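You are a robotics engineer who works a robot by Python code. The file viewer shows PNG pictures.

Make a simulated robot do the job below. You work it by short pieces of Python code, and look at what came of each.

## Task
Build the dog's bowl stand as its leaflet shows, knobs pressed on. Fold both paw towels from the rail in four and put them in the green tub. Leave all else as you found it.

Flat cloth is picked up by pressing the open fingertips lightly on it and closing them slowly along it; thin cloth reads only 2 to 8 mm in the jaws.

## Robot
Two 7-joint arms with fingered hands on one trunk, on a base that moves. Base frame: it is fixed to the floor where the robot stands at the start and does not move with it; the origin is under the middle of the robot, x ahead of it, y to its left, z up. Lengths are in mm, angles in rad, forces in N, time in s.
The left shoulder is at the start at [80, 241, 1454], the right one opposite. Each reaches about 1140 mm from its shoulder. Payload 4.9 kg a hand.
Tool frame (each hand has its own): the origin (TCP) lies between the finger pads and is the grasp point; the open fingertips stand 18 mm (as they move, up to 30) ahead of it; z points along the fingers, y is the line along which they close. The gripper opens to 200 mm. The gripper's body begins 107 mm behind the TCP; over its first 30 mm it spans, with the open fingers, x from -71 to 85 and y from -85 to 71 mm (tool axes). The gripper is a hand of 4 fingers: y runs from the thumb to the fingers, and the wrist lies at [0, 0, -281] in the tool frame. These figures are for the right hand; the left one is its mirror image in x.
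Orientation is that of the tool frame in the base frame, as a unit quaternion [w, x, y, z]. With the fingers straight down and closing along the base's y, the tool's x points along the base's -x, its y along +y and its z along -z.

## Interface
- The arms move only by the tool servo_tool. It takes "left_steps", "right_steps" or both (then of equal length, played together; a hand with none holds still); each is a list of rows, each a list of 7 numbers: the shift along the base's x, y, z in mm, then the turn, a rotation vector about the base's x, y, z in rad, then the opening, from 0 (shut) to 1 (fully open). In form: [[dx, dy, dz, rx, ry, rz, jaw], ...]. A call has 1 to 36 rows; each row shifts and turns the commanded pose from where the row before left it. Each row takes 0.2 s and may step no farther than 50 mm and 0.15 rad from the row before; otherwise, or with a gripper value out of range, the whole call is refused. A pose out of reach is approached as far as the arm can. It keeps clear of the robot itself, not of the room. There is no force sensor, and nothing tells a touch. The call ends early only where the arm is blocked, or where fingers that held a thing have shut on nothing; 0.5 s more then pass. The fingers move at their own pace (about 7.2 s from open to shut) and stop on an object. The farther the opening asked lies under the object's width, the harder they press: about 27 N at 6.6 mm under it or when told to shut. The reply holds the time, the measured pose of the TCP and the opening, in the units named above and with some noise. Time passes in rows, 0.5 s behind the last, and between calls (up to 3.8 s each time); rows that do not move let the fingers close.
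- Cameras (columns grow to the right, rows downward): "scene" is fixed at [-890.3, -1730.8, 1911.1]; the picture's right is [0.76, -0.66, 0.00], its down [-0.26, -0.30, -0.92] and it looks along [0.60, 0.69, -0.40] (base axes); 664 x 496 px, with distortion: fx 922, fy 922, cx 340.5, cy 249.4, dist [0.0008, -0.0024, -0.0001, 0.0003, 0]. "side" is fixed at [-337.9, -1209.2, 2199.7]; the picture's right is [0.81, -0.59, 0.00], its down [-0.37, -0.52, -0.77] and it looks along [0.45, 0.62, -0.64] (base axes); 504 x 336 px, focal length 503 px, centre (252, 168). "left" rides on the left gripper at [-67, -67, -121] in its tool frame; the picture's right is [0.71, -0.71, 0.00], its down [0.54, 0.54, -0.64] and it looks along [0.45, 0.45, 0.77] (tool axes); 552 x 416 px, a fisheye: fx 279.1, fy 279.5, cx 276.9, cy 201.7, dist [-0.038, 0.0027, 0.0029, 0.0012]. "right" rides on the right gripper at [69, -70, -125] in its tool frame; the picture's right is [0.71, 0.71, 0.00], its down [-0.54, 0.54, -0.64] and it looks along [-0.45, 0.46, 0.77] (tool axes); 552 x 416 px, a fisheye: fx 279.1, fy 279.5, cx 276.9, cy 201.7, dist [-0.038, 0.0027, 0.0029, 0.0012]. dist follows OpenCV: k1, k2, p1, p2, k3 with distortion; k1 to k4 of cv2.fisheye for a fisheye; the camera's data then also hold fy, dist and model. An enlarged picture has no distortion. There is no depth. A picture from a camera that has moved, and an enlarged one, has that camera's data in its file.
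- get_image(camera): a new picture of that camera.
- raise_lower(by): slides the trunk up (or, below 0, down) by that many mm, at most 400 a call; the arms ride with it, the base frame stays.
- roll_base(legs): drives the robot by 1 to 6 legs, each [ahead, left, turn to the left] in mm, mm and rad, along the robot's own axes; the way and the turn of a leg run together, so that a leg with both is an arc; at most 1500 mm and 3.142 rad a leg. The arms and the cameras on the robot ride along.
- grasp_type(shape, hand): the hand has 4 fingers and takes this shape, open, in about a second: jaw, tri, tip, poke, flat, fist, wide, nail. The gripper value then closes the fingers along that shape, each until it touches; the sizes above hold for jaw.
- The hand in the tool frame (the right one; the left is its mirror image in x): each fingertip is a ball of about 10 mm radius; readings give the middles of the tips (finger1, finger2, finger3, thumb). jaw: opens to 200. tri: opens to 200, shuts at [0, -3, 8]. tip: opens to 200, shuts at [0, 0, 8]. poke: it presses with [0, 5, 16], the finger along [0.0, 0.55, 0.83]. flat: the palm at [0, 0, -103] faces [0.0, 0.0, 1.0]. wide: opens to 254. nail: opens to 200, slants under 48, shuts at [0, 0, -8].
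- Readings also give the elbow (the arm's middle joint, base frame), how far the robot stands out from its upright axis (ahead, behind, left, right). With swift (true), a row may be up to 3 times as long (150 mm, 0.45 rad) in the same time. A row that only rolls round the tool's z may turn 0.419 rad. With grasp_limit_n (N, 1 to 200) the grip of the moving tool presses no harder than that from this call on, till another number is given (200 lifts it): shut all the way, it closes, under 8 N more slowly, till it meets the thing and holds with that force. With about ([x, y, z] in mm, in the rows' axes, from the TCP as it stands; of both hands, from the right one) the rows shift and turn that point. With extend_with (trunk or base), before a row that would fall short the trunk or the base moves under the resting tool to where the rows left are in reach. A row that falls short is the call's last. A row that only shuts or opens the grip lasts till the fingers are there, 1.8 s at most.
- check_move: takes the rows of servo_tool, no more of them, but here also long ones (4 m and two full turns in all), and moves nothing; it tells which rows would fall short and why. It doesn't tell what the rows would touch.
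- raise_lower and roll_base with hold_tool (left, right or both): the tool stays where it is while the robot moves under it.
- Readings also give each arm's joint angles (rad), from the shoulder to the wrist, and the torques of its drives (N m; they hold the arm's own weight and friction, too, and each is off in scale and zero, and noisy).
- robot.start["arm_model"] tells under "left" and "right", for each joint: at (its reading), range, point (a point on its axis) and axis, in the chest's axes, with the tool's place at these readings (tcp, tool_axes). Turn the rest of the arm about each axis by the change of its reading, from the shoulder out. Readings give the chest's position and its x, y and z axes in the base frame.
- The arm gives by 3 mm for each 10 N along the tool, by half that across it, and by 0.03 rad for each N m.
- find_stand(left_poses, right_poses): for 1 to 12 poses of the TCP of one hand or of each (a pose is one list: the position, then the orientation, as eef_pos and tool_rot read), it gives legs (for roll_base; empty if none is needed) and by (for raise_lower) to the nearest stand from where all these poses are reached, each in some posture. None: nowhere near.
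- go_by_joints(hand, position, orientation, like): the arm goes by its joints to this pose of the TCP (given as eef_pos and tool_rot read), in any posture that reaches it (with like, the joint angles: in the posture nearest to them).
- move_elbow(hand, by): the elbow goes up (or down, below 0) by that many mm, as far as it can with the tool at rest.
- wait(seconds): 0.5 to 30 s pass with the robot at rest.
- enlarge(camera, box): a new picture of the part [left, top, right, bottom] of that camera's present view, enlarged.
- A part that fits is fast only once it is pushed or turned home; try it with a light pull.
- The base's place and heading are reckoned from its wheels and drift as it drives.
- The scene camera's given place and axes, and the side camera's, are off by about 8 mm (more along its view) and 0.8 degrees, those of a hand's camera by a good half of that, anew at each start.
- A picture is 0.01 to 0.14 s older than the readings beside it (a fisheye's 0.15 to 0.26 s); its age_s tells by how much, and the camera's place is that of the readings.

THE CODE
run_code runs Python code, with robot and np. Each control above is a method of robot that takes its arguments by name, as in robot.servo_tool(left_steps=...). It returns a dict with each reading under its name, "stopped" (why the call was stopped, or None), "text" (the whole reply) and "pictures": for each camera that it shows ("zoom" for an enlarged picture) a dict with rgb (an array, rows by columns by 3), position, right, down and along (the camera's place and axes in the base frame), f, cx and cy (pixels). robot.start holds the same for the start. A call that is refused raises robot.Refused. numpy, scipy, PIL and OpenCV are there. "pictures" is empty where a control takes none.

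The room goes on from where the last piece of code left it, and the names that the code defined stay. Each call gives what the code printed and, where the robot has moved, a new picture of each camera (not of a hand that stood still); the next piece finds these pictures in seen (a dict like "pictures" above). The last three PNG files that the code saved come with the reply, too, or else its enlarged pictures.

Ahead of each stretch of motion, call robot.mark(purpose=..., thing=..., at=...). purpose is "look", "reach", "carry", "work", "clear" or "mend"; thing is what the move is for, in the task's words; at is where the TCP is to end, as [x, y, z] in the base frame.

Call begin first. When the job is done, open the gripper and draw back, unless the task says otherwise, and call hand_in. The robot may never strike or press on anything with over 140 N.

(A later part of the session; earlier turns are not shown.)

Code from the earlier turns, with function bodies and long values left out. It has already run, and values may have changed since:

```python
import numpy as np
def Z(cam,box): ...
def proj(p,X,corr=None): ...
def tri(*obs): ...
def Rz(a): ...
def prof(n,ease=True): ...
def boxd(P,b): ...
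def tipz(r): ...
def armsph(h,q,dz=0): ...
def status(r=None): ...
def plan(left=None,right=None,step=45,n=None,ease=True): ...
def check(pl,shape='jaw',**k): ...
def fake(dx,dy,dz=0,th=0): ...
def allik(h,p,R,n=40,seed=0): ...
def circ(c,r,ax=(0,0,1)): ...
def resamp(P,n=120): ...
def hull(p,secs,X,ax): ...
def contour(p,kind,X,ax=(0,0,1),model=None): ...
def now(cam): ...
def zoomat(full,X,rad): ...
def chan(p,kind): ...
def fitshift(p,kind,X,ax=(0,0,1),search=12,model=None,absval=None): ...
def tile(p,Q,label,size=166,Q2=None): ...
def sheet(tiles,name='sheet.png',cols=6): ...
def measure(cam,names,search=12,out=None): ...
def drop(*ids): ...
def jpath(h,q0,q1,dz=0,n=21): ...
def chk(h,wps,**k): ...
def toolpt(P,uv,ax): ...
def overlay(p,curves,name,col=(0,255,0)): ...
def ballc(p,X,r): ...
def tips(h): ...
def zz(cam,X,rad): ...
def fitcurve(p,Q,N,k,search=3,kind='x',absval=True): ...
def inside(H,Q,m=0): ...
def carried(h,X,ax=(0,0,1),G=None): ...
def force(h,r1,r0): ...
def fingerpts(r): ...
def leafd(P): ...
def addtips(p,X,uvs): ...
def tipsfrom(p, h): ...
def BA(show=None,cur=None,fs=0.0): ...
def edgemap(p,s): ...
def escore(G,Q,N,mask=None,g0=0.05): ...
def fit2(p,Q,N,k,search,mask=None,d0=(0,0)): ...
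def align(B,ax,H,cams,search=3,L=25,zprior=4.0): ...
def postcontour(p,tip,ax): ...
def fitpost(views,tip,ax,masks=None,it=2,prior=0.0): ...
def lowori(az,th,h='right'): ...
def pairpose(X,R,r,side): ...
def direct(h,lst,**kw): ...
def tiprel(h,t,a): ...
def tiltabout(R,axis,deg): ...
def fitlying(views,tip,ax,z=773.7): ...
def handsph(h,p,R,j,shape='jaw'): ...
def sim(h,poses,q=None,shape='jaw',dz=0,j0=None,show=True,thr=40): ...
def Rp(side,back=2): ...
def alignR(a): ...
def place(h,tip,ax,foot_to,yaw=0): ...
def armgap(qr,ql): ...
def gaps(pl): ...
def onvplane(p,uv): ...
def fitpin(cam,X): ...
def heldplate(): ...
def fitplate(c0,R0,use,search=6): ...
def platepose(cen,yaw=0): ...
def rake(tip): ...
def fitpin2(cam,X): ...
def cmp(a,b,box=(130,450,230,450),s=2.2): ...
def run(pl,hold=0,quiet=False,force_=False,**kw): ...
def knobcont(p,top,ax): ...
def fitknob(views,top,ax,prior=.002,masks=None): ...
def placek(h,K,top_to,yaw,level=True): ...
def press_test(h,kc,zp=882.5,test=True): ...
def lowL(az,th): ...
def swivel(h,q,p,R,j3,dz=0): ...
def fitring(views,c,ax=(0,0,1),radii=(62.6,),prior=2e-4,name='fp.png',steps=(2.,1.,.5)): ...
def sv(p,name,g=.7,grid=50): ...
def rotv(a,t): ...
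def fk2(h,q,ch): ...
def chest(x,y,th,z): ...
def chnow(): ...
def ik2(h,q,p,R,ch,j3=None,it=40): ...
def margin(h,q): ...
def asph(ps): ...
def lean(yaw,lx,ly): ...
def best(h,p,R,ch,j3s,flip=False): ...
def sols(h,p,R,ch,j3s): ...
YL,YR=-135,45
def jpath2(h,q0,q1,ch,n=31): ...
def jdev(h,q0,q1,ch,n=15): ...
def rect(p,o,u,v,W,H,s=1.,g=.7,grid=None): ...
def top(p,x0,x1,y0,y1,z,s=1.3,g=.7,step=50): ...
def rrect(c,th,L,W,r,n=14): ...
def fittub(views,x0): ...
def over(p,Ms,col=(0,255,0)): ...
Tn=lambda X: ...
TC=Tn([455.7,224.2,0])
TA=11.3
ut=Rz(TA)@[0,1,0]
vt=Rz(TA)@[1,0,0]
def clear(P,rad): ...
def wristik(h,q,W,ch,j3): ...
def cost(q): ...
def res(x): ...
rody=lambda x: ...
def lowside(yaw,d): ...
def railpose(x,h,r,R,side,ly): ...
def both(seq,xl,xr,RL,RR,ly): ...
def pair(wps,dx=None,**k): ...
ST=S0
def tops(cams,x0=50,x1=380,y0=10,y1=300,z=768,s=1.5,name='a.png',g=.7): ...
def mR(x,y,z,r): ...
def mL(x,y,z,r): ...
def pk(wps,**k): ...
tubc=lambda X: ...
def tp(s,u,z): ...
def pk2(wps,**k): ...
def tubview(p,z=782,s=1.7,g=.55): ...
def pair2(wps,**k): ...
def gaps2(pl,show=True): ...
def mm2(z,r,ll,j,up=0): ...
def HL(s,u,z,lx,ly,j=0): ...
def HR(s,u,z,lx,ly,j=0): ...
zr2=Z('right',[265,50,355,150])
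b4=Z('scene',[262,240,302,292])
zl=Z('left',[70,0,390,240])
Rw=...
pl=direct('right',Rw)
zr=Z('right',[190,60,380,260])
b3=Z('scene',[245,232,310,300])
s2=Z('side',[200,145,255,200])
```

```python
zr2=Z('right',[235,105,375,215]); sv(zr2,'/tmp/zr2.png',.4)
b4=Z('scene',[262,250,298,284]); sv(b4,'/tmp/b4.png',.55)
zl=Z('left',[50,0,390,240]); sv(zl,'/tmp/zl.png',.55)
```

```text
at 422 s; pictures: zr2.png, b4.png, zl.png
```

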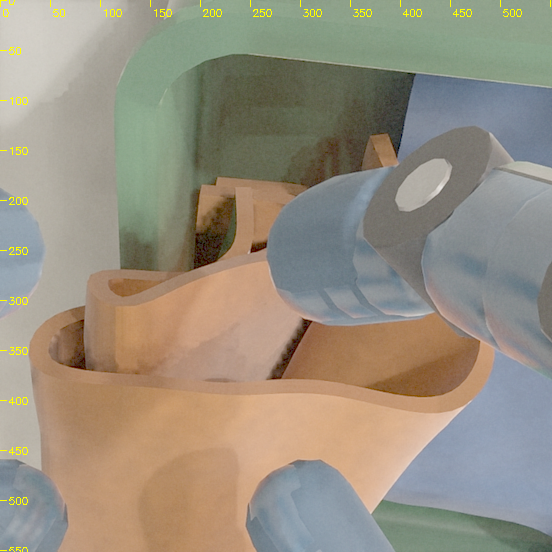

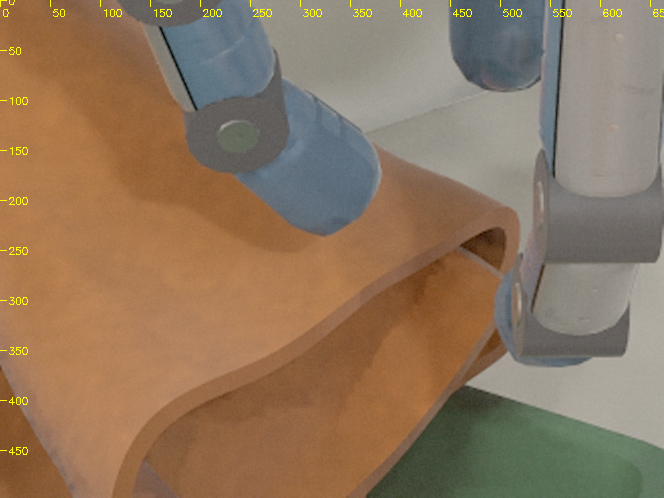

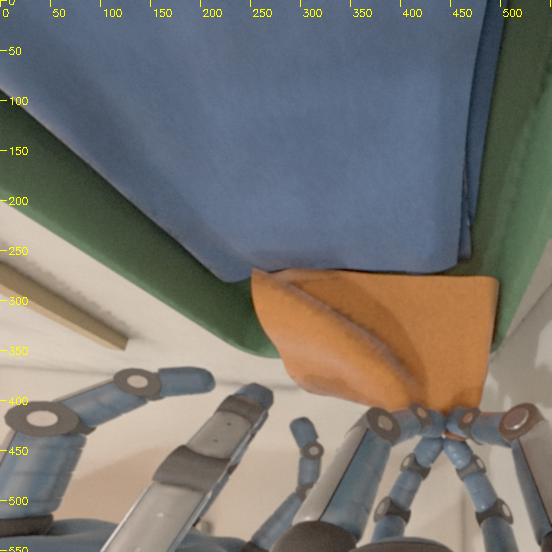

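```python
def curve(pa,A,pb,B,n=400):
    A=np.array(A,float);B=np.array(B,float)
    def dens(P):
        d=np.r_[0,np.cumsum(np.linalg.norm(np.diff(P,axis=0),axis=1))]; t=np.linspace(0,d[-1],n); return np.c_[np.interp(t,d,P[:,0]),np.interp(t,d,P[:,1])]
    Bd=dens(B); out=[]
    for a in A:
        c=[(tri((pa,a),(pb,b))) for b in Bd]; e=np.array([x[1][0] for x in c]); 
        idx=[i for i in range(n) if e[i]<=e[max(0,i-8):i+9].min() and e[i]<1.5]
        out.append([(i,tubc(c[i][0]).tolist(),e[i]) for i in idx[::3]])
    return out
Bs=[(355,458),(320,440),(280,422),(250,408),(243,385),(255,355),(285,330),(330,308),(370,280),(410,253),(432,243),(443,255),(438,285)]
A=[(378,137),(487,355),(470,395),(430,405),(350,393),(250,386),(150,382),(80,375),(42,360),(45,325)]
for a,o in zip(A,curve(zr2,A,b3,Bs)): print(a,o)
for n,o in dict(nearout=[(s2,(266,253)),(b3,(355,458)),(zr2,(378,137))],bend=[(s2,(203,212)),(b3,(243,392))],inr=[(b4,(505,283)),(zr2,(100,300))],farhem=[(b3,(368,438)),(s2,(278,218)),(zr2,(243,187))]).items():
    X,e=tri(*o); print(n,tubc(X),e)
print([tubc(t) for t in tips('right')])
```

```text
(378, 137) []
(487, 355) [(126, [12.0, -53.0, 821.0], np.float64(0.1))]
(470, 395) [(175, [18.0, -61.0, 840.0], np.float64(0.0)), (178, [18.0, -62.0, 841.0], np.float64(0.0)), (220, [22.0, -78.0, 854.0], np.float64(0.0)), (251, [25.0, -90.0, 863.0], np.float64(0.4)), (262, [26.0, -94.0, 866.0], np.float64(0.3)), (273, [28.0, -98.0, 870.0], np.float64(0.2)), (284, [29.0, -102.0, 873.0], np.float64(0.1)), (287, [29.0, -104.0, 874.0], np.float64(0.1)), (298, [30.0, -108.0, 877.0], np.float64(0.0)), (301, [30.0, -109.0, 878.0], np.float64(0.0)), (304, [30.0, -110.0, 879.0], np.float64(0.0)), (307, [31.0, -111.0, 880.0], np.float64(0.0)), (310, [31.0, -112.0, 881.0], np.float64(0.0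)), (321, [32.0, -116.0, 884.0], np.float64(0.1)), (324, [32.0, -117.0, 885.0], np.float64(0.1)), (327, [33.0, -119.0, 886.0], np.float64(0.1)), (338, [34.0, -123.0, 889.0], np.float64(0.0)), (341, [34.0, -124.0, 890.0], np.float64(0.0))]
(430, 405) [(194, [27.0, -61.0, 843.0], np.float64(0.9)), (197, [27.0, -62.0, 844.0], np.float64(0.9)), (200, [27.0, -63.0, 845.0], np.float64(0.9)), (293, [35.0, -100.0, 874.0], np.float64(1.1)), (304, [36.0, -105.0, 877.0], np.float64(1.0)), (307, [36.0, -106.0, 878.0], np.float64(1.0)), (318, [37.0, -110.0, 881.0], np.float64(0.9)), (329, [38.0, -115.0, 885.0], np.float64(0.8)), (332, [38.0, -116.0, 886.0], np.float64(0.8)), (335, [38.0, -117.0, 887.0], np.float64(0.8))]
(350, 393) [(196, [43.0, -47.0, 834.0], np.float64(0.2)), (247, [45.0, -70.0, 850.0], np.float64(1.1)), (282, [47.0, -85.0, 862.0], np.float64(0.7)), (293, [47.0, -90.0, 866.0], np.float64(0.6)), (296, [47.0, -91.0, 867.0], np.float64(0.6)), (307, [48.0, -96.0, 871.0], np.float64(0.5)), (310, [48.0, -97.0, 872.0], np.float64(0.5)), (321, [48.0, -102.0, 875.0], np.float64(0.4)), (332, [49.0, -106.0, 879.0], np.float64(0.3))]
(250, 386) [(194, [67.0, -25.0, 818.0], np.float64(0.3)), (197, [67.0, -26.0, 820.0], np.float64(0.3)), (200, [67.0, -28.0, 821.0], np.float64(0.3)), (279, [66.0, -67.0, 850.0], np.float64(0.8)), (290, [66.0, -72.0, 854.0], np.float64(0.7)), (301, [66.0, -77.0, 858.0], np.float64(0.6)), (304, [66.0, -79.0, 859.0], np.float64(0.6)), (315, [66.0, -84.0, 863.0], np.float64(0.5)), (326, [66.0, -89.0, 867.0], np.float64(0.4)), (329, [66.0, -91.0, 868.0], np.float64(0.4)), (332, [66.0, -92.0, 869.0], np.float64(0.4)), (335, [66.0, -93.0, 870.0], np.float64(0.4))]
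(150, 382) [(196, [97.0, 2.0, 801.0], np.float64(0.8)), (290, [90.0, -51.0, 840.0], np.float64(1.1)), (301, [89.0, -57.0, 845.0], np.float64(1.0)), (312, [88.0, -63.0, 849.0], np.float64(0.9)), (323, [87.0, -69.0, 854.0], np.float64(0.8)), (326, [87.0, -71.0, 855.0], np.float64(0.8)), (329, [87.0, -72.0, 856.0], np.float64(0.8)), (332, [86.0, -74.0, 858.0], np.float64(0.8)), (335, [86.0, -75.0, 859.0], np.float64(0.8))]
(80, 375) [(195, [124.0, 26.0, 785.0], np.float64(0.6)), (198, [123.0, 25.0, 786.0], np.float64(0.6)), (285, [111.0, -30.0, 826.0], np.float64(1.0)), (296, [109.0, -37.0, 831.0], np.float64(0.9)), (307, [108.0, -43.0, 836.0], np.float64(0.8)), (318, [106.0, -50.0, 841.0], np.float64(0.7)), (329, [105.0, -56.0, 846.0], np.float64(0.6)), (332, [104.0, -58.0, 847.0], np.float64(0.6)), (335, [104.0, -60.0, 848.0], np.float64(0.6))]
(42, 360) [(156, [148.0, 66.0, 752.0], np.float64(0.0)), (243, [132.0, 8.0, 796.0], np.float64(0.3)), (246, [132.0, 6.0, 797.0], np.float64(0.3)), (249, [131.0, 4.0, 799.0], np.float64(0.3)), (260, [129.0, -3.0, 804.0], np.float64(0.4)), (263, [129.0, -5.0, 806.0], np.float64(0.4)), (274, [127.0, -12.0, 811.0], np.float64(0.5)), (285, [125.0, -19.0, 817.0], np.float64(0.6)), (288, [124.0, -21.0, 818.0], np.float64(0.6)), (299, [122.0, -28.0, 823.0], np.float64(0.7)), (302, [121.0, -30.0, 825.0], np.float64(0.7)), (305, [121.0, -32.0, 826.0], np.float64(0.7)), (308, [120.0, -34.0, 828.0], np.float64(0.7)), (311, [120.0, -36.0, 829.0], np.float64(0.7)), (314, [119.0, -38.0, 831.0], np.float64(0.7)), (325, [117.0, -45.0, 836.0], np.float64(0.8)), (355, [112.0, -64.0, 850.0], np.float64(0.1))]
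(45, 325) [(112, [154.0, 74.0, 727.0], np.float64(0.1))]
nearout [ 44. -81. 785.] [2.2, 2.7, 1.7]
bend [ 18. -47. 817.] [0.5, 0.5]
inr [100. -78. 844.] [1.3, 1.3]
farhem [ 77. -58. 779.] [1.3, 1.2, 1.1]
[array([  56., -125.,  869.]), array([ 53., -73., 884.]), array([107., -73., 894.]), array([ 109., -126.,  879.])]
at 422 s; pictures: none, as the robot has not moved
```

```python
def HLh(p,hd,lx,ly,j=0): return (np.array(p,float),Rz(hd)@rotv([0,1,0],np.radians(lx))@lean(YL,0,ly),j)
def HRh(p,hd,lx,ly,j=0): return (np.array(p,float),Rz(hd)@rotv([0,1,0],np.radians(lx))@lean(YR,0,ly),j)
for hd,s_,u_,z_,lyl,lyr in [(TA,0,50,1010,-35,-62),(TA,-40,50,1010,-35,-62),(TA-20,0,50,1010,-35,-62),(TA-20,-40,60,1015,-30,-62)]:
    Lp=tp(s_,u_,z_); uu=Rz(hd)@[0,1,0]; th=np.radians(45); d=-uu*np.cos(th)+np.array([0,0,-np.sin(th)])
    Rr=HRh(Lp,hd,0,lyr)[1]; G=Lp+122*d+15*Rr[:,2]; S=G-60*Rr[:,2]
    Lw=[HL(66,72,950,-28,-8),HL((s_+66)/2+5,(u_+72)/2,z_-12,-12,-24),HLh(Lp,hd,0,lyl),HLh(Lp,hd,0,lyl)]
    Rw=[HR(72,-112,912,-8,-30,.35),HR((s_+66)/2+5,-112,938,-4,-48,.42),HRh(S,hd,0,lyr,.45),HRh(G,hd,0,lyr,.45)]
    print('---',hd,s_,tubc(G),tubc(S))
    pl=plan(left=Lw,right=Rw,n=16)
    check(pl,j0=.2); gaps2(pl)
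```

```text
--- 11.3 0 [  0. -23. 917.] [  0. -76. 945.]
left 16 rows; ikerr 0.0 q [-0.7   0.72  0.25  0.96 -0.78 -1.65 -0.83] elbow [  68.   39. 1249.] 
  hand {} arm {'rod': (36, 1)}
right 16 rows; ikerr 0.0001 q [ 0.96  0.76 -1.78  1.25  2.05 -0.52 -2.26] elbow [ 348. -386. 1231.] 
  hand {'shelf': (6, 4), 'leaflet': (23, 5)} arm {'shelf': (11, 8), 'leaflet': (27, 8)}
every row is in reach
left fingertips at the last pose, as now bent (base frame): [[442.0, 264.0, 1001.0], [460.0, 266.0, 1001.0], [459.0, 281.0, 1010.0], [436.0, 279.0, 1011.0]]
right fingertips at the last pose, as now bent (base frame): [[438.0, 186.0, 889.0], [433.0, 211.0, 936.0], [486.0, 221.0, 936.0], [491.0, 197.0, 889.0]]
gap [71, 75, 79, 82, 82, 82, 81, 79, 74, 67, 57, 45, 33, 25, 21, 20]
--- 11.3 -40 [-40. -23. 917.] [-40. -76. 945.]
left 16 rows; ikerr 0.0003 q [-0.74  0.6   0.28  1.16 -0.78 -1.71 -0.88] elbow [  30.   28. 1214.] 
  hand {} arm {'rod': (36, 1)}
right 16 rows; ikerr 0.0001 q [ 1.03  0.76 -1.89  1.37  1.98 -0.44 -2.18] elbow [ 341. -409. 1229.] 
  hand {'shelf': (8, 4), 'leaflet': (26, 4)} arm {'shelf': (20, 5), 'leaflet': (34, 4)}
every row is in reach
left fingertips at the last pose, as now bent (base frame): [[402.0, 257.0, 1001.0], [421.0, 258.0, 1001.0], [419.0, 273.0, 1010.0], [397.0, 271.0, 1011.0]]
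right fingertips at the last pose, as now bent (base frame): [[399.0, 179.0, 889.0], [394.0, 203.0, 936.0], [446.0, 214.0, 936.0], [451.0, 189.0, 889.0]]
gap [71, 75, 79, 82, 82, 82, 81, 79, 74, 67, 59, 48, 35, 26, 21, 20]
--- -8.7 0 [-25. -19. 917.] [-43. -68. 945.]
left 16 rows; ikerr 0.0003 q [-0.69  0.55  0.19  1.23 -0.68 -1.56 -1.17] elbow [  13.   40. 1201.] 
  hand {} arm {'rod': (36, 1)}
right 16 rows; ikerr 0.0003 q [ 0.72  1.16 -2.4   1.52  2.1   0.46 -1.57] elbow [ 445. -329. 1356.] 
  hand {'shelf': (6, 4), 'leaflet': (23, 4)} arm {'shelf': (12, 6), 'leaflet': (27, 6)}
every row is in reach
left fingertips at the last pose, as now bent (base frame): [[440.0, 267.0, 1001.0], [458.0, 263.0, 1001.0], [462.0, 277.0, 1010.0], [440.0, 283.0, 1011.0]]
right fingertips at the last pose, as now bent (base frame): [[411.0, 195.0, 889.0], [414.0, 220.0, 936.0], [467.0, 212.0, 936.0], [464.0, 187.0, 889.0]]
gap [71, 76, 81, 82, 82, 81, 79, 72, 64, 58, 52, 44, 34, 25, 21, 20]
--- -8.7 -40 [-65.  -9. 922.] [-83. -58. 950.]
left 16 rows; ikerr 0.0002 q [-0.69  0.48  0.24  1.4  -0.6  -1.64 -1.26] elbow [ -15.   41. 1182.] 
  hand {} arm {'rod': (37, 1)}
right 16 rows; ikerr 0.0001 q [ 1.28  0.55 -1.99  1.6   0.71 -0.31 -1.01] elbow [ 248. -433. 1170.] 
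  hand {'shelf': (8, 3), 'leaflet': (27, 4)} arm {'shelf': (20, 4), 'leaflet': (34, 4)}
every row is in reach
left fingertips at the last pose, as now bent (base frame): [[399.0, 269.0, 1007.0], [417.0, 264.0, 1007.0], [421.0, 279.0, 1014.0], [399.0, 285.0, 1015.0]]
right fingertips at the last pose, as now bent (base frame): [[369.0, 197.0, 894.0], [373.0, 222.0, 941.0], [426.0, 214.0, 941.0], [422.0, 189.0, 894.0]]
gap [71, 76, 81, 82, 83, 83, 83, 77, 70, 64, 59, 50, 38, 30, 26, 25]
at 422 s; pictures: scene, side
```

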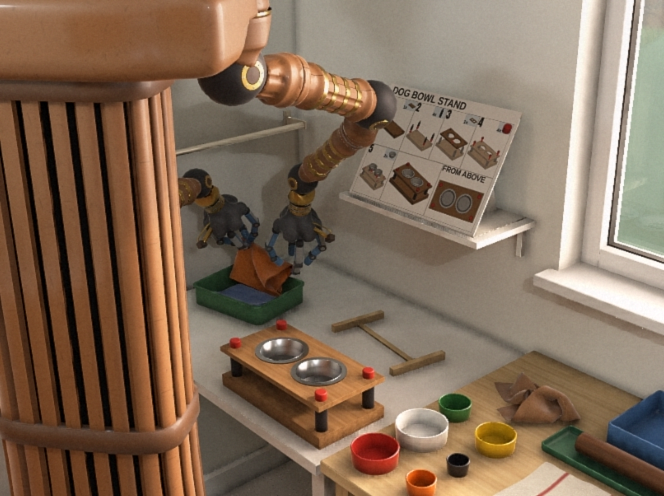

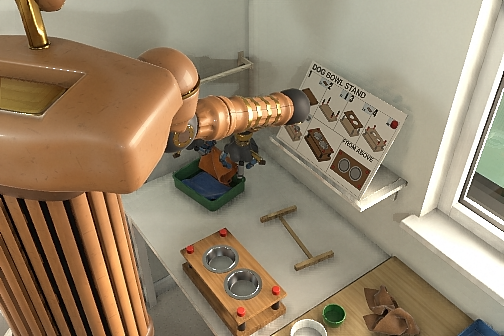

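```python
hd=TA; Lp=tp(-40,55,1012); th=np.radians(45); d=-ut*np.cos(th)+np.array([0,0,-np.sin(th)])
Rr=HRh(Lp,hd,0,-62)[1]; G=Lp+122*d+15*Rr[:,2]; S=G-78*Rr[:,2]
Lw=[HL(64,70,950,-30,-10),HL(42,64,992,-18,-22),HL(0,58,1010,-6,-31),HLh(Lp,hd,0,-35)]
Rw=[HR(50,-112,912,-14,-20,.32),HR(8,-112,935,-10,-32,.38),HR(-26,-102,950,-4,-48,.42),HRh(S,hd,0,-62,.45)]
pl=plan(left=Lw,right=Rw,n=15)
check(pl,j0=.2); gaps2(pl); print(tubc(S))
```

```text
left 15 rows; ikerr 0.0002 q [-0.75  0.6   0.3   1.17 -0.79 -1.71 -0.9 ] elbow [  30.   27. 1214.] 
  hand {} arm {'rod': (40, 0)}
right 15 rows; ikerr 0.0002 q [ 0.79  1.34 -2.5   1.53  1.1   0.43 -0.69] elbow [ 474. -363. 1426.] 
  hand {} arm {'shelf': (66, 0)}
every row is in reach
left fingertips at the last pose, as now bent (base frame): [[401.0, 262.0, 1003.0], [420.0, 264.0, 1003.0], [418.0, 278.0, 1012.0], [396.0, 276.0, 1013.0]]
right fingertips at the last pose, as now bent (base frame): [[411.0, 116.0, 927.0], [406.0, 141.0, 975.0], [459.0, 151.0, 975.0], [464.0, 127.0, 927.0]]
gap [70, 74, 75, 78, 79, 77, 73, 69, 67, 66, 65, 59, 50, 44, 43]
[-40. -87. 955.]
at 422 s; pictures: scene, side
```

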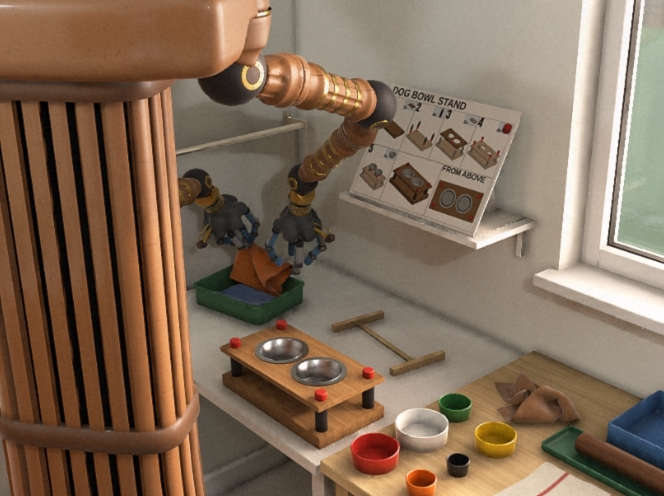

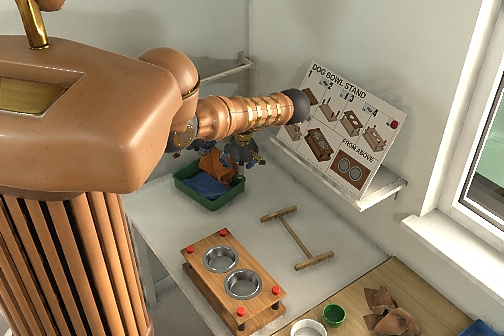

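```python
robot.mark(purpose='mend',thing='orange paw towel: let both layers hang together',at=list(map(float,Lp)))
r=run(pl)
zr=Z('right',[170,60,390,330]); sv(zr,'/tmp/zr.png',.45)
b3=Z('scene',[190,185,300,300]); sv(b3,'/tmp/b3.png',.55)
s2=Z('side',[160,115,255,200]); sv(s2,'/tmp/s2.png',.6)
```

```text
t 426.4 stopped: None
left [408.9, 266.0, 1011.2] err [ 0.2  1.5 -0.8] [-0.     0.002 -0.004] w 20.1 elbow [27.0, 33.0, 1212.0] q [-0.71  0.59  0.24  1.17 -0.76 -1.71 -0.88]
right [436.1, 126.3, 955.3] err [-0.4  1.  -0. ] [0.002 0.    0.002] w 88.7 elbow [470.0, -374.0, 1417.0] q [ 0.81  1.32 -2.47  1.53  1.03  0.4  -0.65]
chest [-160.3, -202.9, 1560.0] base [-167.4, -203.5, 0.677]
at 427 s; pictures: scene, right, left, side, zr.png, b3.png, s2.png
```

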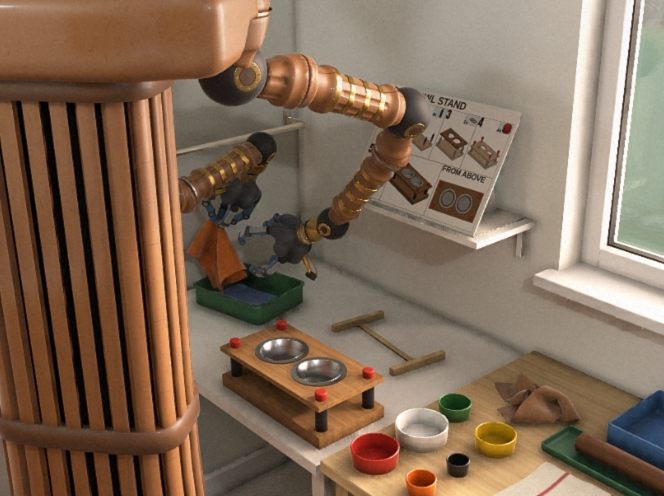

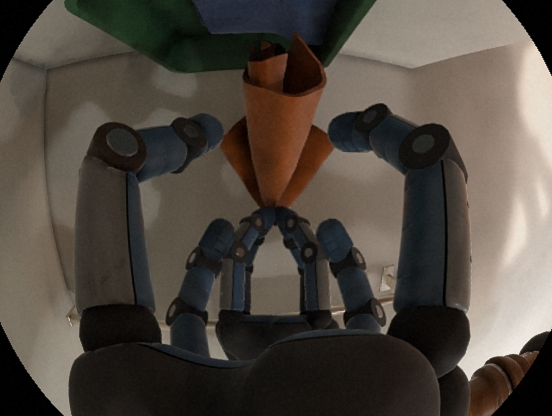

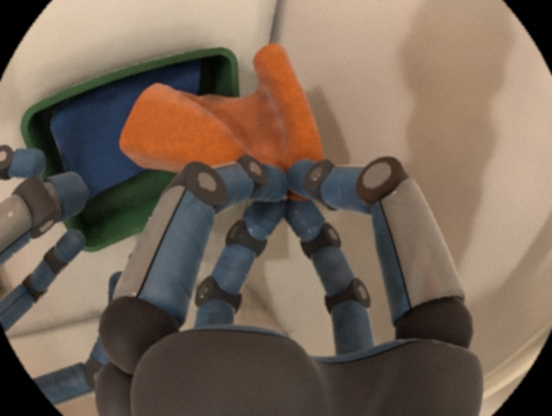

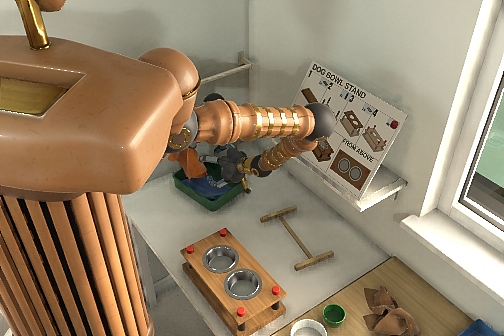

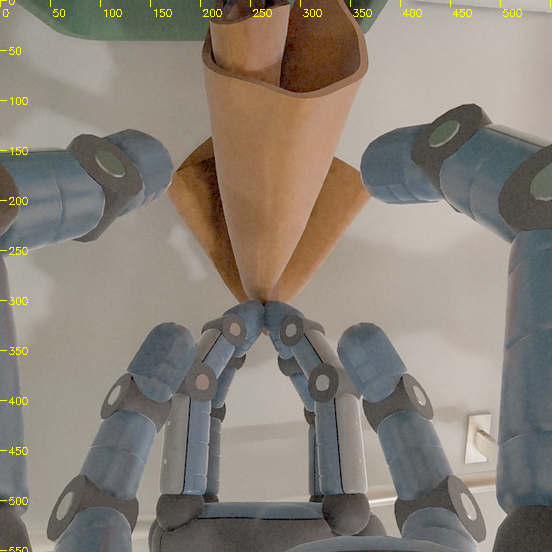

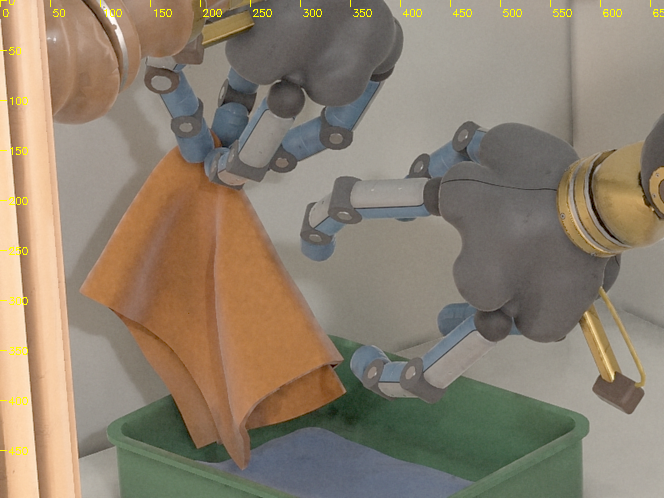

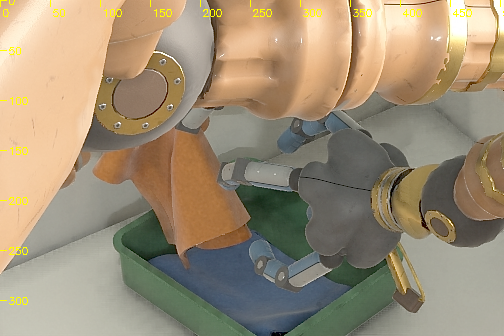

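```python
zr2=Z('right',[225,15,345,125]); sv(zr2,'/tmp/zr2.png',.4)
b4=Z('scene',[200,252,258,298]); sv(b4,'/tmp/b4.png',.55)
s4=Z('side',[180,158,220,190]); sv(s4,'/tmp/s4.png',.6)
```

```text
at 428 s; pictures: zr2.png, b4.png, s4.png
```

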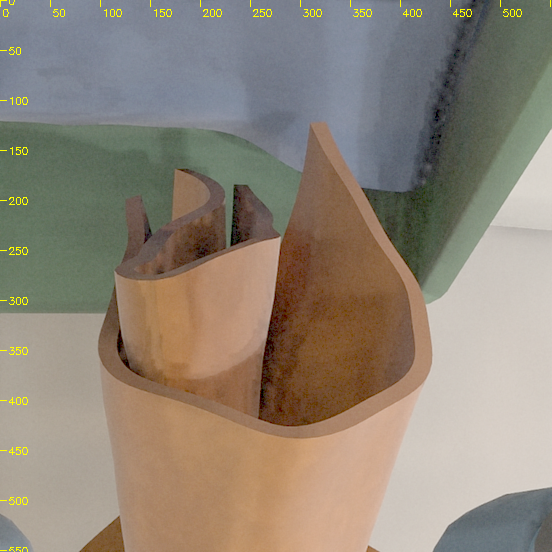

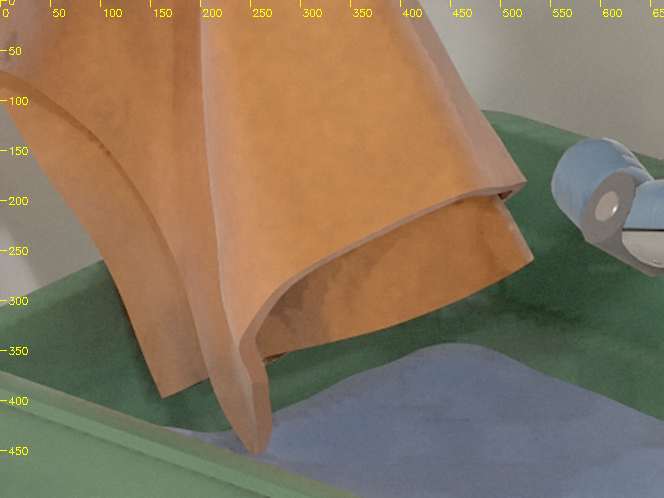

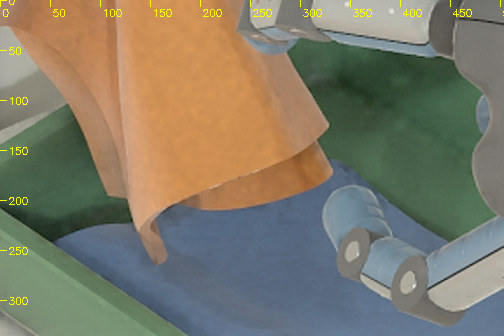

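```python
P={}
for n,o in dict(onear=[(zr2,(318,123)),(b4,(257,453)),(s4,(160,263))], onbend=[(zr2,(424,360)),(b4,(247,338)),(s4,(140,222))], ofbend=[(b4,(522,184)),(s4,(328,126)),(zr2,(108,364))], ifbend=[(b4,(531,259)),(s4,(332,174)),(zr2,(120,273))],
   c1=[(b4,(163,397)),(zr2,(135,197))],c2=[(b4,(163,397)),(zr2,(178,170))],c3=[(b4,(163,397)),(zr2,(240,186))],c4=[(b4,(163,397)),(s4,(107,195))]).items():
    X,e=tri(*o); P[n]=X; print(n,tubc(X),e, round(np.linalg.norm(X-Lp)))
Bs=[(247,338),(262,312),(290,283),(340,255),(400,227),(460,200),(500,191),(522,184)]
A=[(424,360),(400,392),(350,418),(300,432),(250,422),(200,400),(150,385)]
for a,o in zip(A,curve(zr2,A,b4,Bs)): print(a,o[:4])
Bs=[(262,362),(330,343),(400,324),(470,294),(531,259)]
A=[(278,237),(240,247),(200,262),(160,277)]
for a,o in zip(A,curve(zr2,A,b4,Bs)): print('in',a,o[:4])
```

```text
onear [-62.  45. 795.] [0.3, 0.1, 0.4] 218
onbend [-90.  18. 853.] [7.2, 5.8, 1.6] 171
ofbend [-12.  -7. 867.] [0.8, 0.7, 0.3] 160
ifbend [-17. -13. 849.] [0.6, 1.5, 1.1] 178
c1 [ -7. 135. 773.] [6.4, 6.4] 254
c2 [-21. 121. 776.] [0.7, 0.7] 245
c3 [-42.  99. 789.] [0.4, 0.4] 227
c4 [-46.  96. 792.] [0.3, 0.3] 224
(424, 360) [(83, [-85.0, 7.0, 862.0], np.float64(0.0))]
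(400, 392) [(165, [-78.0, -7.0, 872.0], np.float64(0.0))]
(350, 418) [(261, [-65.0, -20.0, 880.0], np.float64(0.0))]
(300, 432) [(335, [-54.0, -29.0, 884.0], np.float64(0.0))]
(250, 422) [(371, [-44.0, -29.0, 883.0], np.float64(0.0))]
(200, 400) [(373, [-33.0, -19.0, 876.0], np.float64(0.0))]
(150, 385) [(392, [-22.0, -14.0, 872.0], np.float64(0.0))]
in (278, 237) [(127, [-51.0, 20.0, 831.0], np.float64(0.0)), (130, [-51.0, 19.0, 832.0], np.float64(0.0))]
in (240, 247) [(235, [-42.0, 2.0, 839.0], np.float64(0.0))]
in (200, 262) [(317, [-33.0, -9.0, 846.0], np.float64(0.0))]
in (160, 277) [(379, [-24.0, -16.0, 851.0], np.float64(0.0))]
at 428 s; pictures: none, as the robot has not moved
```

```python
Lp=tp(-40,55,1092)
Q=tp(-30,0,935); Rr=HRh(Lp,TA,0,-72)[1]; S=Q-72*Rr[:,2]+[0,0,-12]
pl=plan(left=[HLh(Lp,TA,0,-35)],right=[HRh(S,TA,0,-72,.33)],n=6)
check(pl,j0=.44); gaps2(pl); print(tubc(S))
robot.mark(purpose='mend',thing='orange paw towel: reach for the inner layer',at=list(map(float,S)))
r=run(pl,hold=1)
zr2=Z('right',[205,70,365,230]); sv(zr2,'/tmp/zr2.png',.4)
b4=Z('scene',[192,222,262,278]); sv(b4,'/tmp/b4.png',.55)
s4=Z('side',[170,138,225,180]); sv(s4,'/tmp/s4.png',.6)
```

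```text
left 6 rows; ikerr 0.0001 q [-0.76  0.64  0.3   1.3  -0.82 -1.83 -1.01] elbow [  42.   22. 1224.] 
  hand {} arm {}
right 6 rows; ikerr 0.0002 q [ 0.78  1.21 -2.48  1.35  0.96  0.63 -0.59] elbow [ 454. -357. 1373.] 
  hand {} arm {'shelf': (66, 3)}
every row is in reach
left fingertips at the last pose, as now bent (base frame): [[402.0, 262.0, 1085.0], [418.0, 263.0, 1083.0], [418.0, 278.0, 1093.0], [396.0, 276.0, 1093.0]]
right fingertips at the last pose, as now bent (base frame): [[405.0, 135.0, 905.0], [401.0, 158.0, 979.0], [477.0, 174.0, 979.0], [482.0, 150.0, 905.0]]
gap [53, 63, 75, 87, 98, 103]
[-30. -68. 945.]
t 429.7 stopped: None
left [409.1, 266.3, 1091.8] err [ 0.4  1.8 -0.2] [ 0.001 -0.    -0.004] w 20.1 elbow [38.0, 33.0, 1222.0] q [-0.71  0.63  0.22  1.31 -0.78 -1.85 -0.99]
right [442.1, 146.6, 945.4] err [-0.6  1.3  0.2] [0.003 0.006 0.004] w 66.3 elbow [441.0, -380.0, 1351.0] q [ 0.84  1.15 -2.39  1.34  0.75  0.56 -0.48]
chest [-160.4, -203.0, 1560.4] base [-167.4, -203.5, 0.677]
at 430 s; pictures: scene, right, left, side, zr2.png, b4.png, s4.png
```

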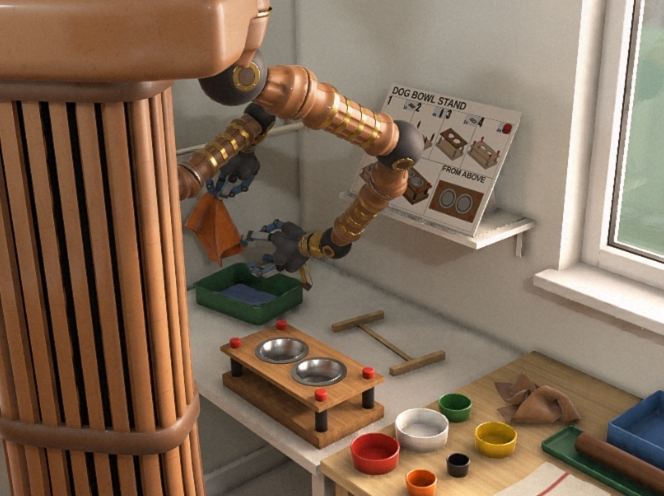

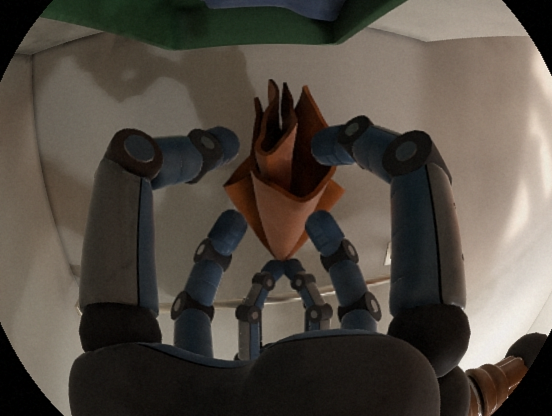

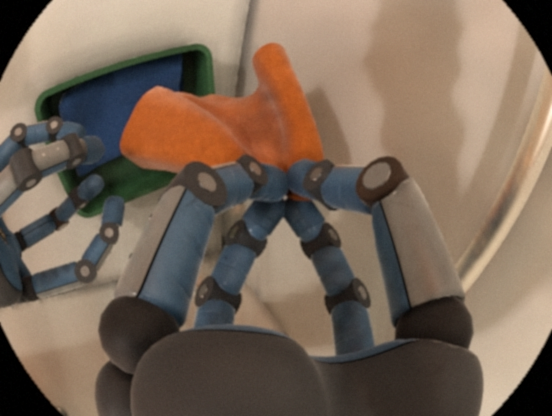

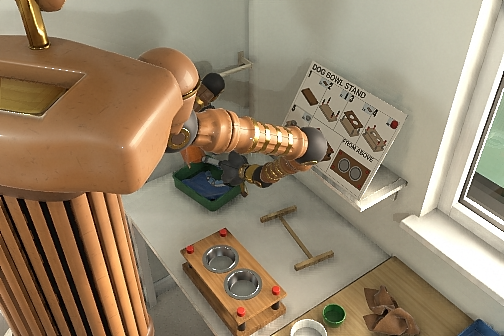

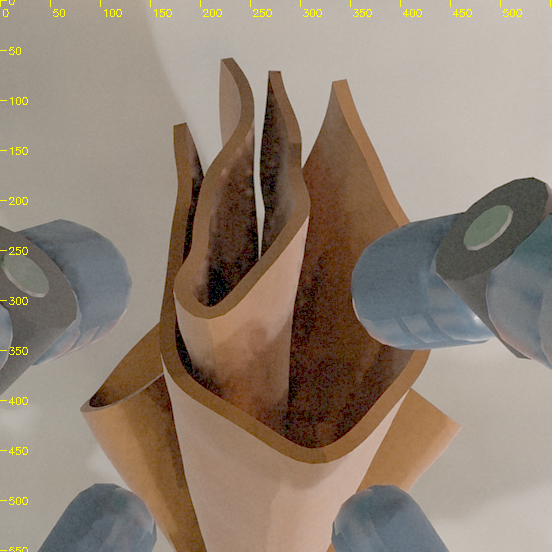

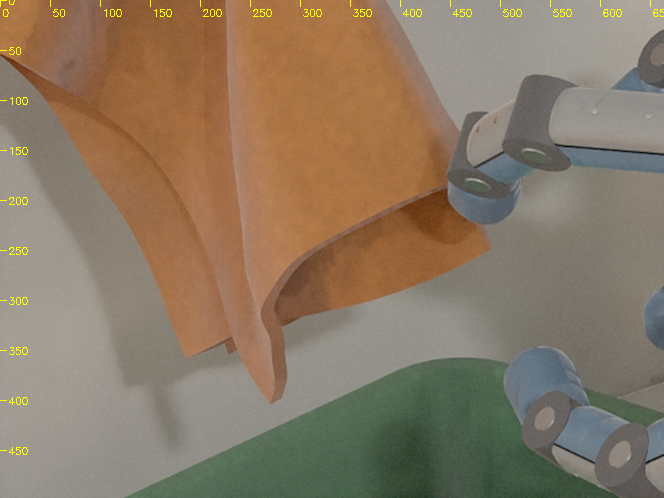

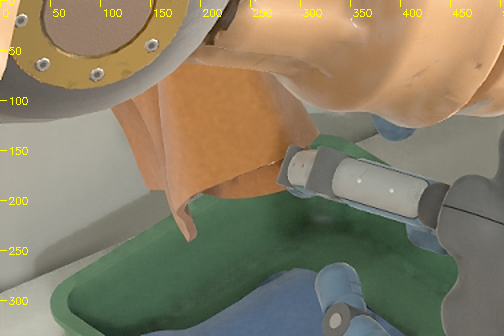

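```python
print({k:v for k,v in zr.items() if k!='rgb'})
ax=lambda p:np.array([p['right'],p['down'],p['along']]).T
n1=Z('right',[170,60,390,330]); n2=Z('right',[225,15,345,125])
T=ax(zr)@ax(n1).T
old=dict(n2); A_=T@ax(n2); old['right'],old['down'],old['along']=A_[:,0].tolist(),A_[:,1].tolist(),A_[:,2].tolist(); old['position']=(np.array(zr['position'])+[0.2,0.3,80.6]).tolist()
for n,o in dict(itip=[(zr2,(208,316)),(b4,(490,248))], itip2=[(zr2,(208,316)),(b4,(490,248)),(old,(145,277))], inear=[(zr2,(275,72)),(b4,(188,356)),(old,(240,186))], ifar=[(zr2,(228,60)),(old,(178,170))], ifar2=[(zr2,(228,60)),(old,(178,170)),(b4,(230,353))], onear=[(zr2,(340,81)),(b4,(274,402)),(old,(318,123))], ofar=[(zr2,(180,124)),(old,(135,197))], otip=[(zr2,(312,462)),(old,(300,436))], ofb=[(zr2,(165,355)),(old,(103,355))], inb=[(zr2,(306,205)),(old,(278,237))], ifb=[(zr2,(177,290)),(old,(118,270))]).items():
    X,e=tri(*o); P[n]=X; print(n,tubc(X),e, round(np.linalg.norm(X-Lp)))
print([tubc(t) for t in tips('right')],[tubc(t) for t in tips('left')])
```

```text
{'position': array([467.1, -27.8, 927.4]), 'right': array([-0.98 , -0.198, -0.   ]), 'down': array([ 0.041, -0.206,  0.978]), 'along': array([-0.194,  0.958,  0.21 ]), 'f': 483.6, 'cx': 268.5, 'cy': 292.5, 'age_s': 0.237, 'cam': 'right'}
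itip [-22. -14. 931.] [0.6, 0.6] 176
itip2 [-22. -13. 931.] [0.6, 0.9, 0.9] 176
inear [-42. 102. 871.] [0.6, 0.7, 1.2] 226
ifar [-24.  94. 868.] [1.7, 1.7] 228
ifar2 [-24. 101. 867.] [1.9, 2.3, 0.6] 231
onear [-60.  47. 876.] [1.3, 0.3, 1.4] 217
ofar [-12.  62. 888.] [0.4, 0.4] 206
otip [-51. -26. 966.] [3.0, 3.0] 151
ofb [-10.  -3. 944.] [0.1, 0.1] 161
inb [-50.  29. 909.] [1.0, 1.0] 185
ifb [-14.  -4. 927.] [0.1, 0.1] 177
[array([-61., -70., 915.]), array([-61., -50., 972.]), array([  0., -51., 972.]), array([ -0., -68., 915.])] [array([ -47.,   54., 1085.]), array([ -31.,   52., 1083.]), array([ -28.,   67., 1093.]), array([ -50.,   70., 1094.])]
at 431 s; pictures: 1327_zoom.png, 1328_zoom.png
```

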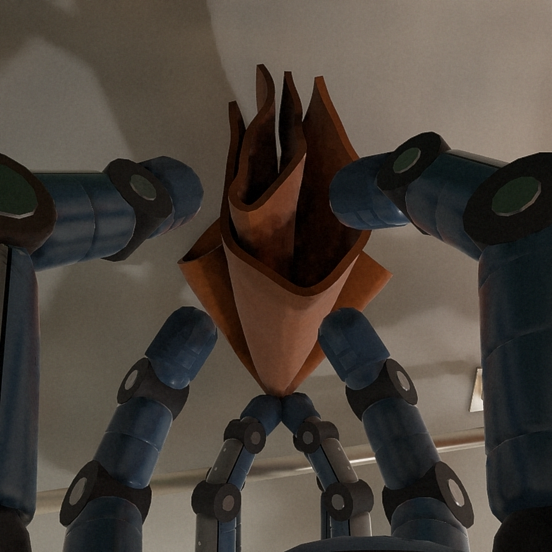

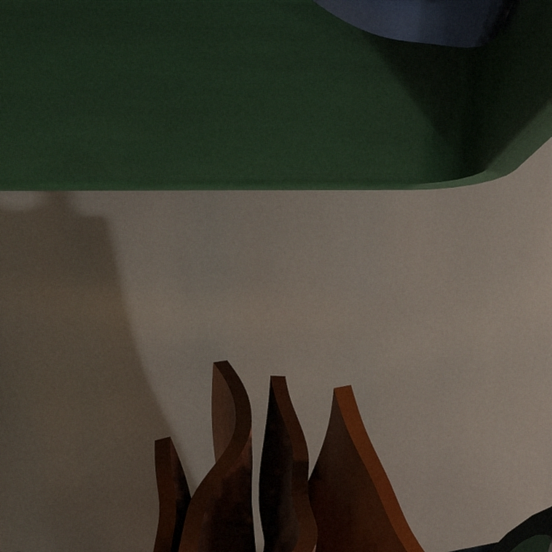

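```python
DZ=42; Lp2=tp(-40,55,1092+DZ)
e_=0.88*ut+np.array([0,0,-.47]); w_=0.47*ut+np.array([0,0,.88])
TIP=tp(-23,-13,931+DZ); Q=TIP+15*e_+5.5*w_
LYR=-86; Rr=HRh(Lp,TA,0,LYR)[1]; a_=Rr[:,2]; up_=np.cross(vt,a_); up_*=np.sign(up_[2]); print(a_,up_, np.round(ST['right_fingertips'],1), np.round(ST['left_fingertips'],1))
def half(j): return (200*j+20)/2/np.sqrt(2)
def tcpfor(Q,j): return Q-half(j)*up_-8*a_
J=.26
Lw=[HLh(Lp2,TA,0,-35),HLh(Lp2,TA,0,-35),HLh(Lp2,TA,0,-35)]
Rw=[HRh(tcpfor(Q-48*e_-3*w_,.29),TA,0,-82,.29),HRh(tcpfor(Q-22*e_-2*w_,J),TA,0,LYR,J),HRh(tcpfor(Q,J),TA,0,LYR,J)]
pl=plan(left=Lw,right=Rw,n=9)
check(pl,j0=.33); gaps2(pl); print([tubc(w[0]) for w in Rw])
```

```text
[-0.195  0.978 -0.07 ] [-0.014  0.068  0.998] [[ 42.5   0.2   7. ]
 [ -0.3  43.2   7.9]
 [-42.6  -0.2   7.3]
 [ -0.6 -42.3   8.1]] [[ -9.7  -0.7   4.1]
 [ -0.4  12.1   4.3]
 [ 13.8   1.4   4.6]
 [  0.6 -16.2   5.9]]
left 9 rows; ikerr 0.0001 q [-0.75  0.67  0.28  1.36 -0.84 -1.9  -1.07] elbow [  52.   23. 1234.] 
  hand {'rod': (30, 1)} arm {}
right 9 rows; ikerr 0.0002 q [ 0.67  1.01 -2.34  1.04  0.83  0.88 -0.49] elbow [ 408. -309. 1297.] 
  hand {'tub': (21, 8)} arm {'shelf': (68, 1)}
every row is in reach
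left fingertips at the last pose, as now bent (base frame): [[402.0, 262.0, 1126.0], [418.0, 263.0, 1125.0], [418.0, 278.0, 1134.0], [396.0, 276.0, 1135.0]]
right fingertips at the last pose, as now bent (base frame): [[407.0, 209.0, 915.0], [406.0, 212.0, 975.0], [465.0, 224.0, 975.0], [466.0, 221.0, 915.0]]
gap [103, 102, 103, 105, 109, 114, 118, 121, 122]
[array([-23., -51., 964.]), array([-23., -27., 955.]), array([-23.,  -7., 946.])]
at 431 s; pictures: scene, side
```

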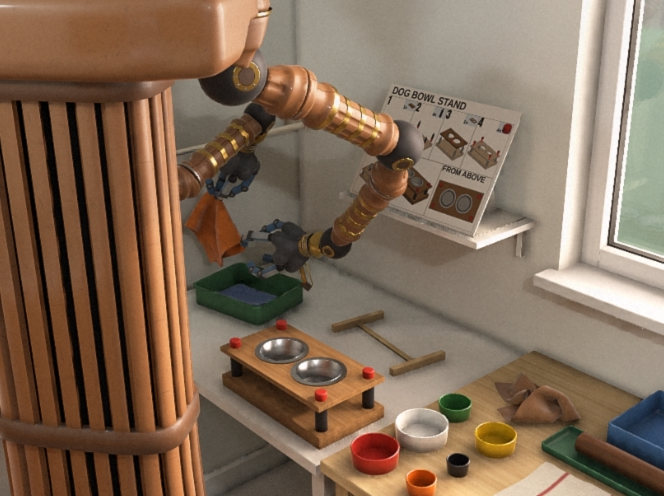

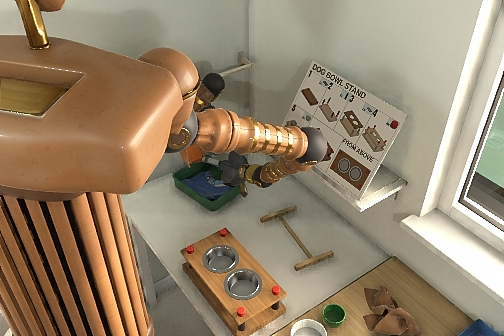

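```python
robot.mark(purpose='mend',thing='orange paw towel: reach for the inner layer',at=list(map(float,Rw[-1][0])))
r=run(pl,hold=1); Lp=Lp2
zr2=Z('right',[205,120,355,270]); sv(zr2,'/tmp/zr2.png',.4)
b4=Z('scene',[200,215,262,265]); sv(b4,'/tmp/b4.png',.55)
zl=Z('left',[90,50,250,210]); sv(zl,'/tmp/zl.png',.55)
print([tubc(t) for t in tips('right')])
```

```text
t 433.0 stopped: None
left [409.3, 266.2, 1133.0] err [ 0.6  1.7 -1. ] [ 0.001 -0.    -0.004] w 20.1 elbow [49.0, 30.0, 1231.0] q [-0.72  0.66  0.24  1.36 -0.81 -1.9  -1.05]
right [437.6, 208.5, 946.0] err [0.1 1.5 0. ] [ 0.005 -0.    -0.001] w 52.7 elbow [395.0, -325.0, 1279.0] q [ 0.72  0.95 -2.24  1.03  0.66  0.83 -0.43]
chest [-160.4, -202.5, 1560.1] base [-167.4, -203.5, 0.677]
[array([-47.,   1., 920.]), array([-47.,   4., 971.]), array([  2.,   4., 970.]), array([  2.,   0., 920.])]
at 434 s; pictures: scene, right, left, side, zr2.png, b4.png, zl.png
```

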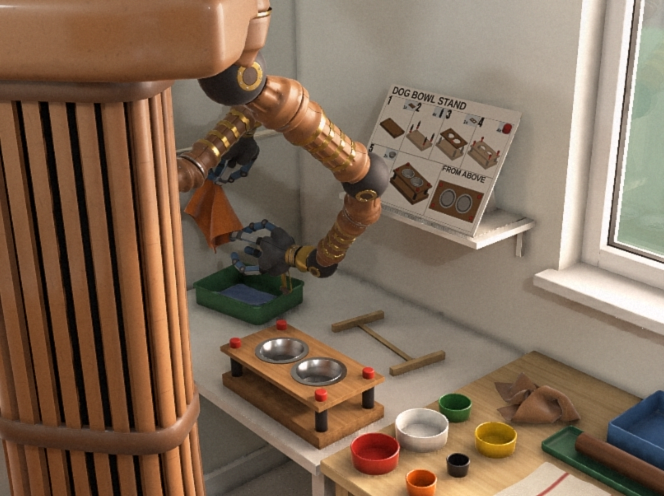

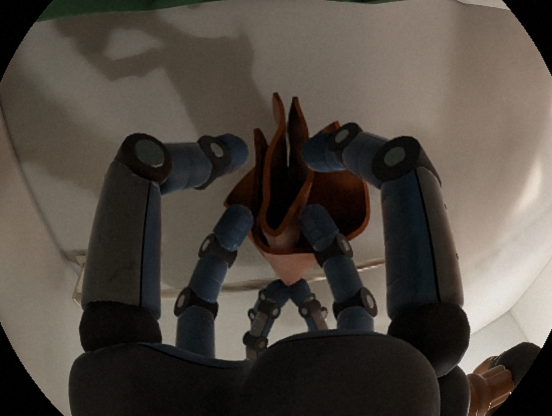

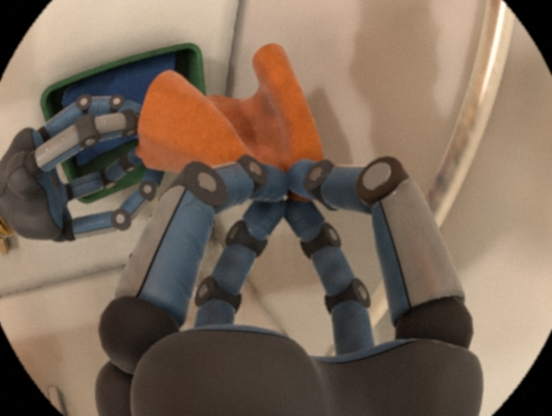

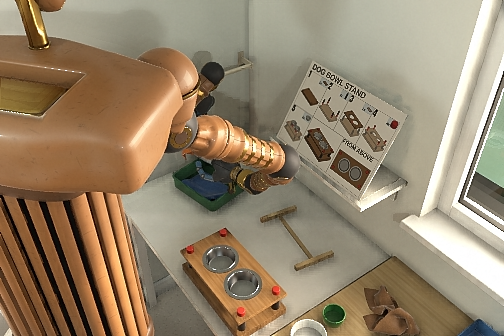

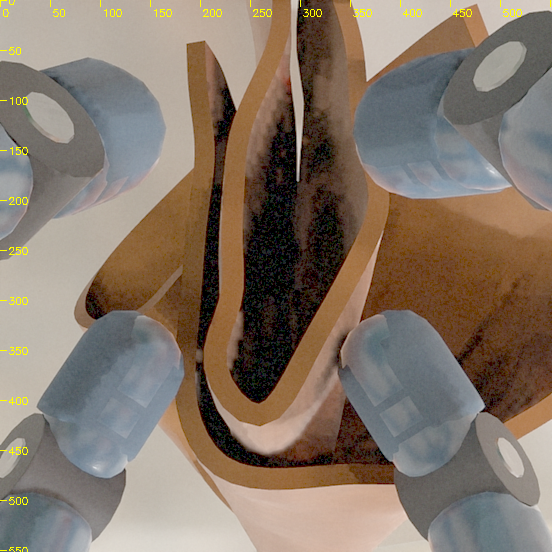

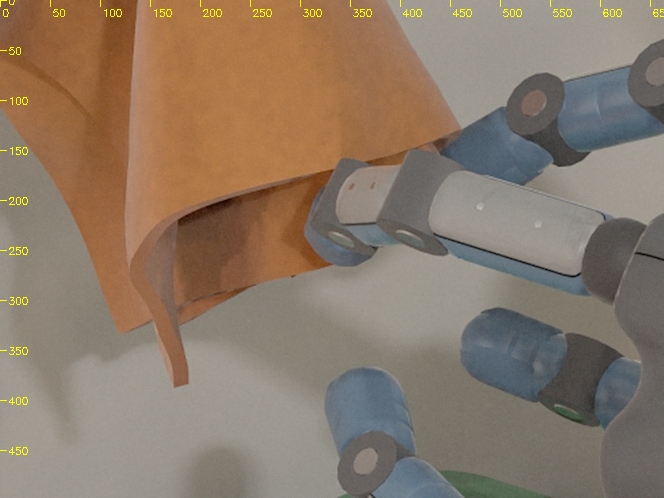

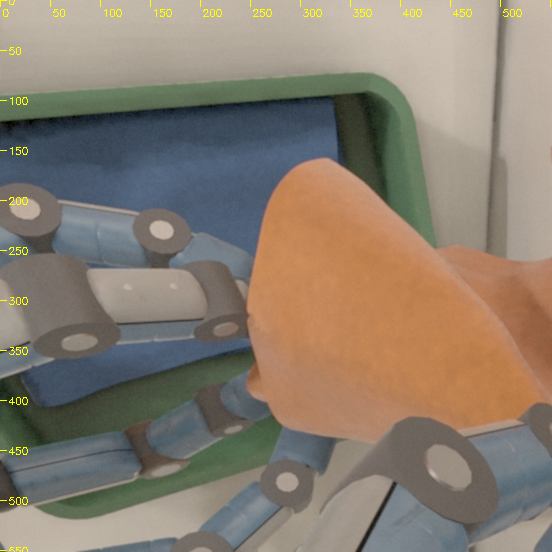

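```python
ew=lambda X:np.round([(X-TC)@vt,(X-Q)@e_,(X-Q)@w_],1)
Bs=[(130,331),(185,311),(230,295),(270,281),(330,266),(400,243)]
A=[(300,375),(330,312),(355,255),(378,200),(368,130),(350,50)]
for a,o in zip(A,curve(zr2,A,b4,Bs)): print('in',a,[(i,ew(tp(*x))) for i,x,e in o[:2]])
Bs=[(135,265),(165,222),(230,195),(300,177),(380,158),(440,140),(462,130)]
A=[(380,476),(300,477),(250,476),(210,450),(190,400)]
for a,o in zip(A,curve(zr2,A,b4,Bs)): print('out',a,[(i,ew(tp(*x))) for i,x,e in o[:2]])
print([ew(t) for t in tips('right')])
for t in tips('right'): print(proj(zr2,t[None]).round(),proj(b4,t[None]).round())
print(proj(zr2,np.array([TIP])).round(),proj(b4,np.array([TIP])).round())
```

```text
in (300, 375) []
in (330, 312) [(368, array([-36. ,   7. ,  -8.5]))]
in (355, 255) [(304, array([-42. ,  20.4,  -8.1]))]
in (378, 200) [(236, array([-47. ,  34.2,  -6.4]))]
in (368, 130) [(180, array([-46. ,  51.6,  -5. ]))]
in (350, 50) [(119, array([-43. ,  73.9,  -4.4]))]
out (380, 476) [(299, array([-47. , -18.2,  15.4]))]
out (300, 477) [(349, array([-31. , -18.6,  14.1]))]
out (250, 476) [(379, array([-21. , -19. ,  12.7]))]
out (210, 450) [(389, array([-13. , -13.2,  12.4]))]
out (190, 400) [(374, array([-9. , -2.9, 12.3]))]
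[array([-47.4,  22.2, -45.6]), array([-47.4,   0.8,   0.6]), array([ 2.3,  1.5, -0. ]), array([  2.3,  21.8, -46.2])]
[[410. 132.]] [[371. 399.]]
[[384. 362.]] [[353. 225.]]
[[131. 356.]] [[475. 174.]]
[[104. 131.]] [[494. 344.]]
[[259. 429.]] [[459. 204.]]
at 434 s; pictures: none, as the robot has not moved
```

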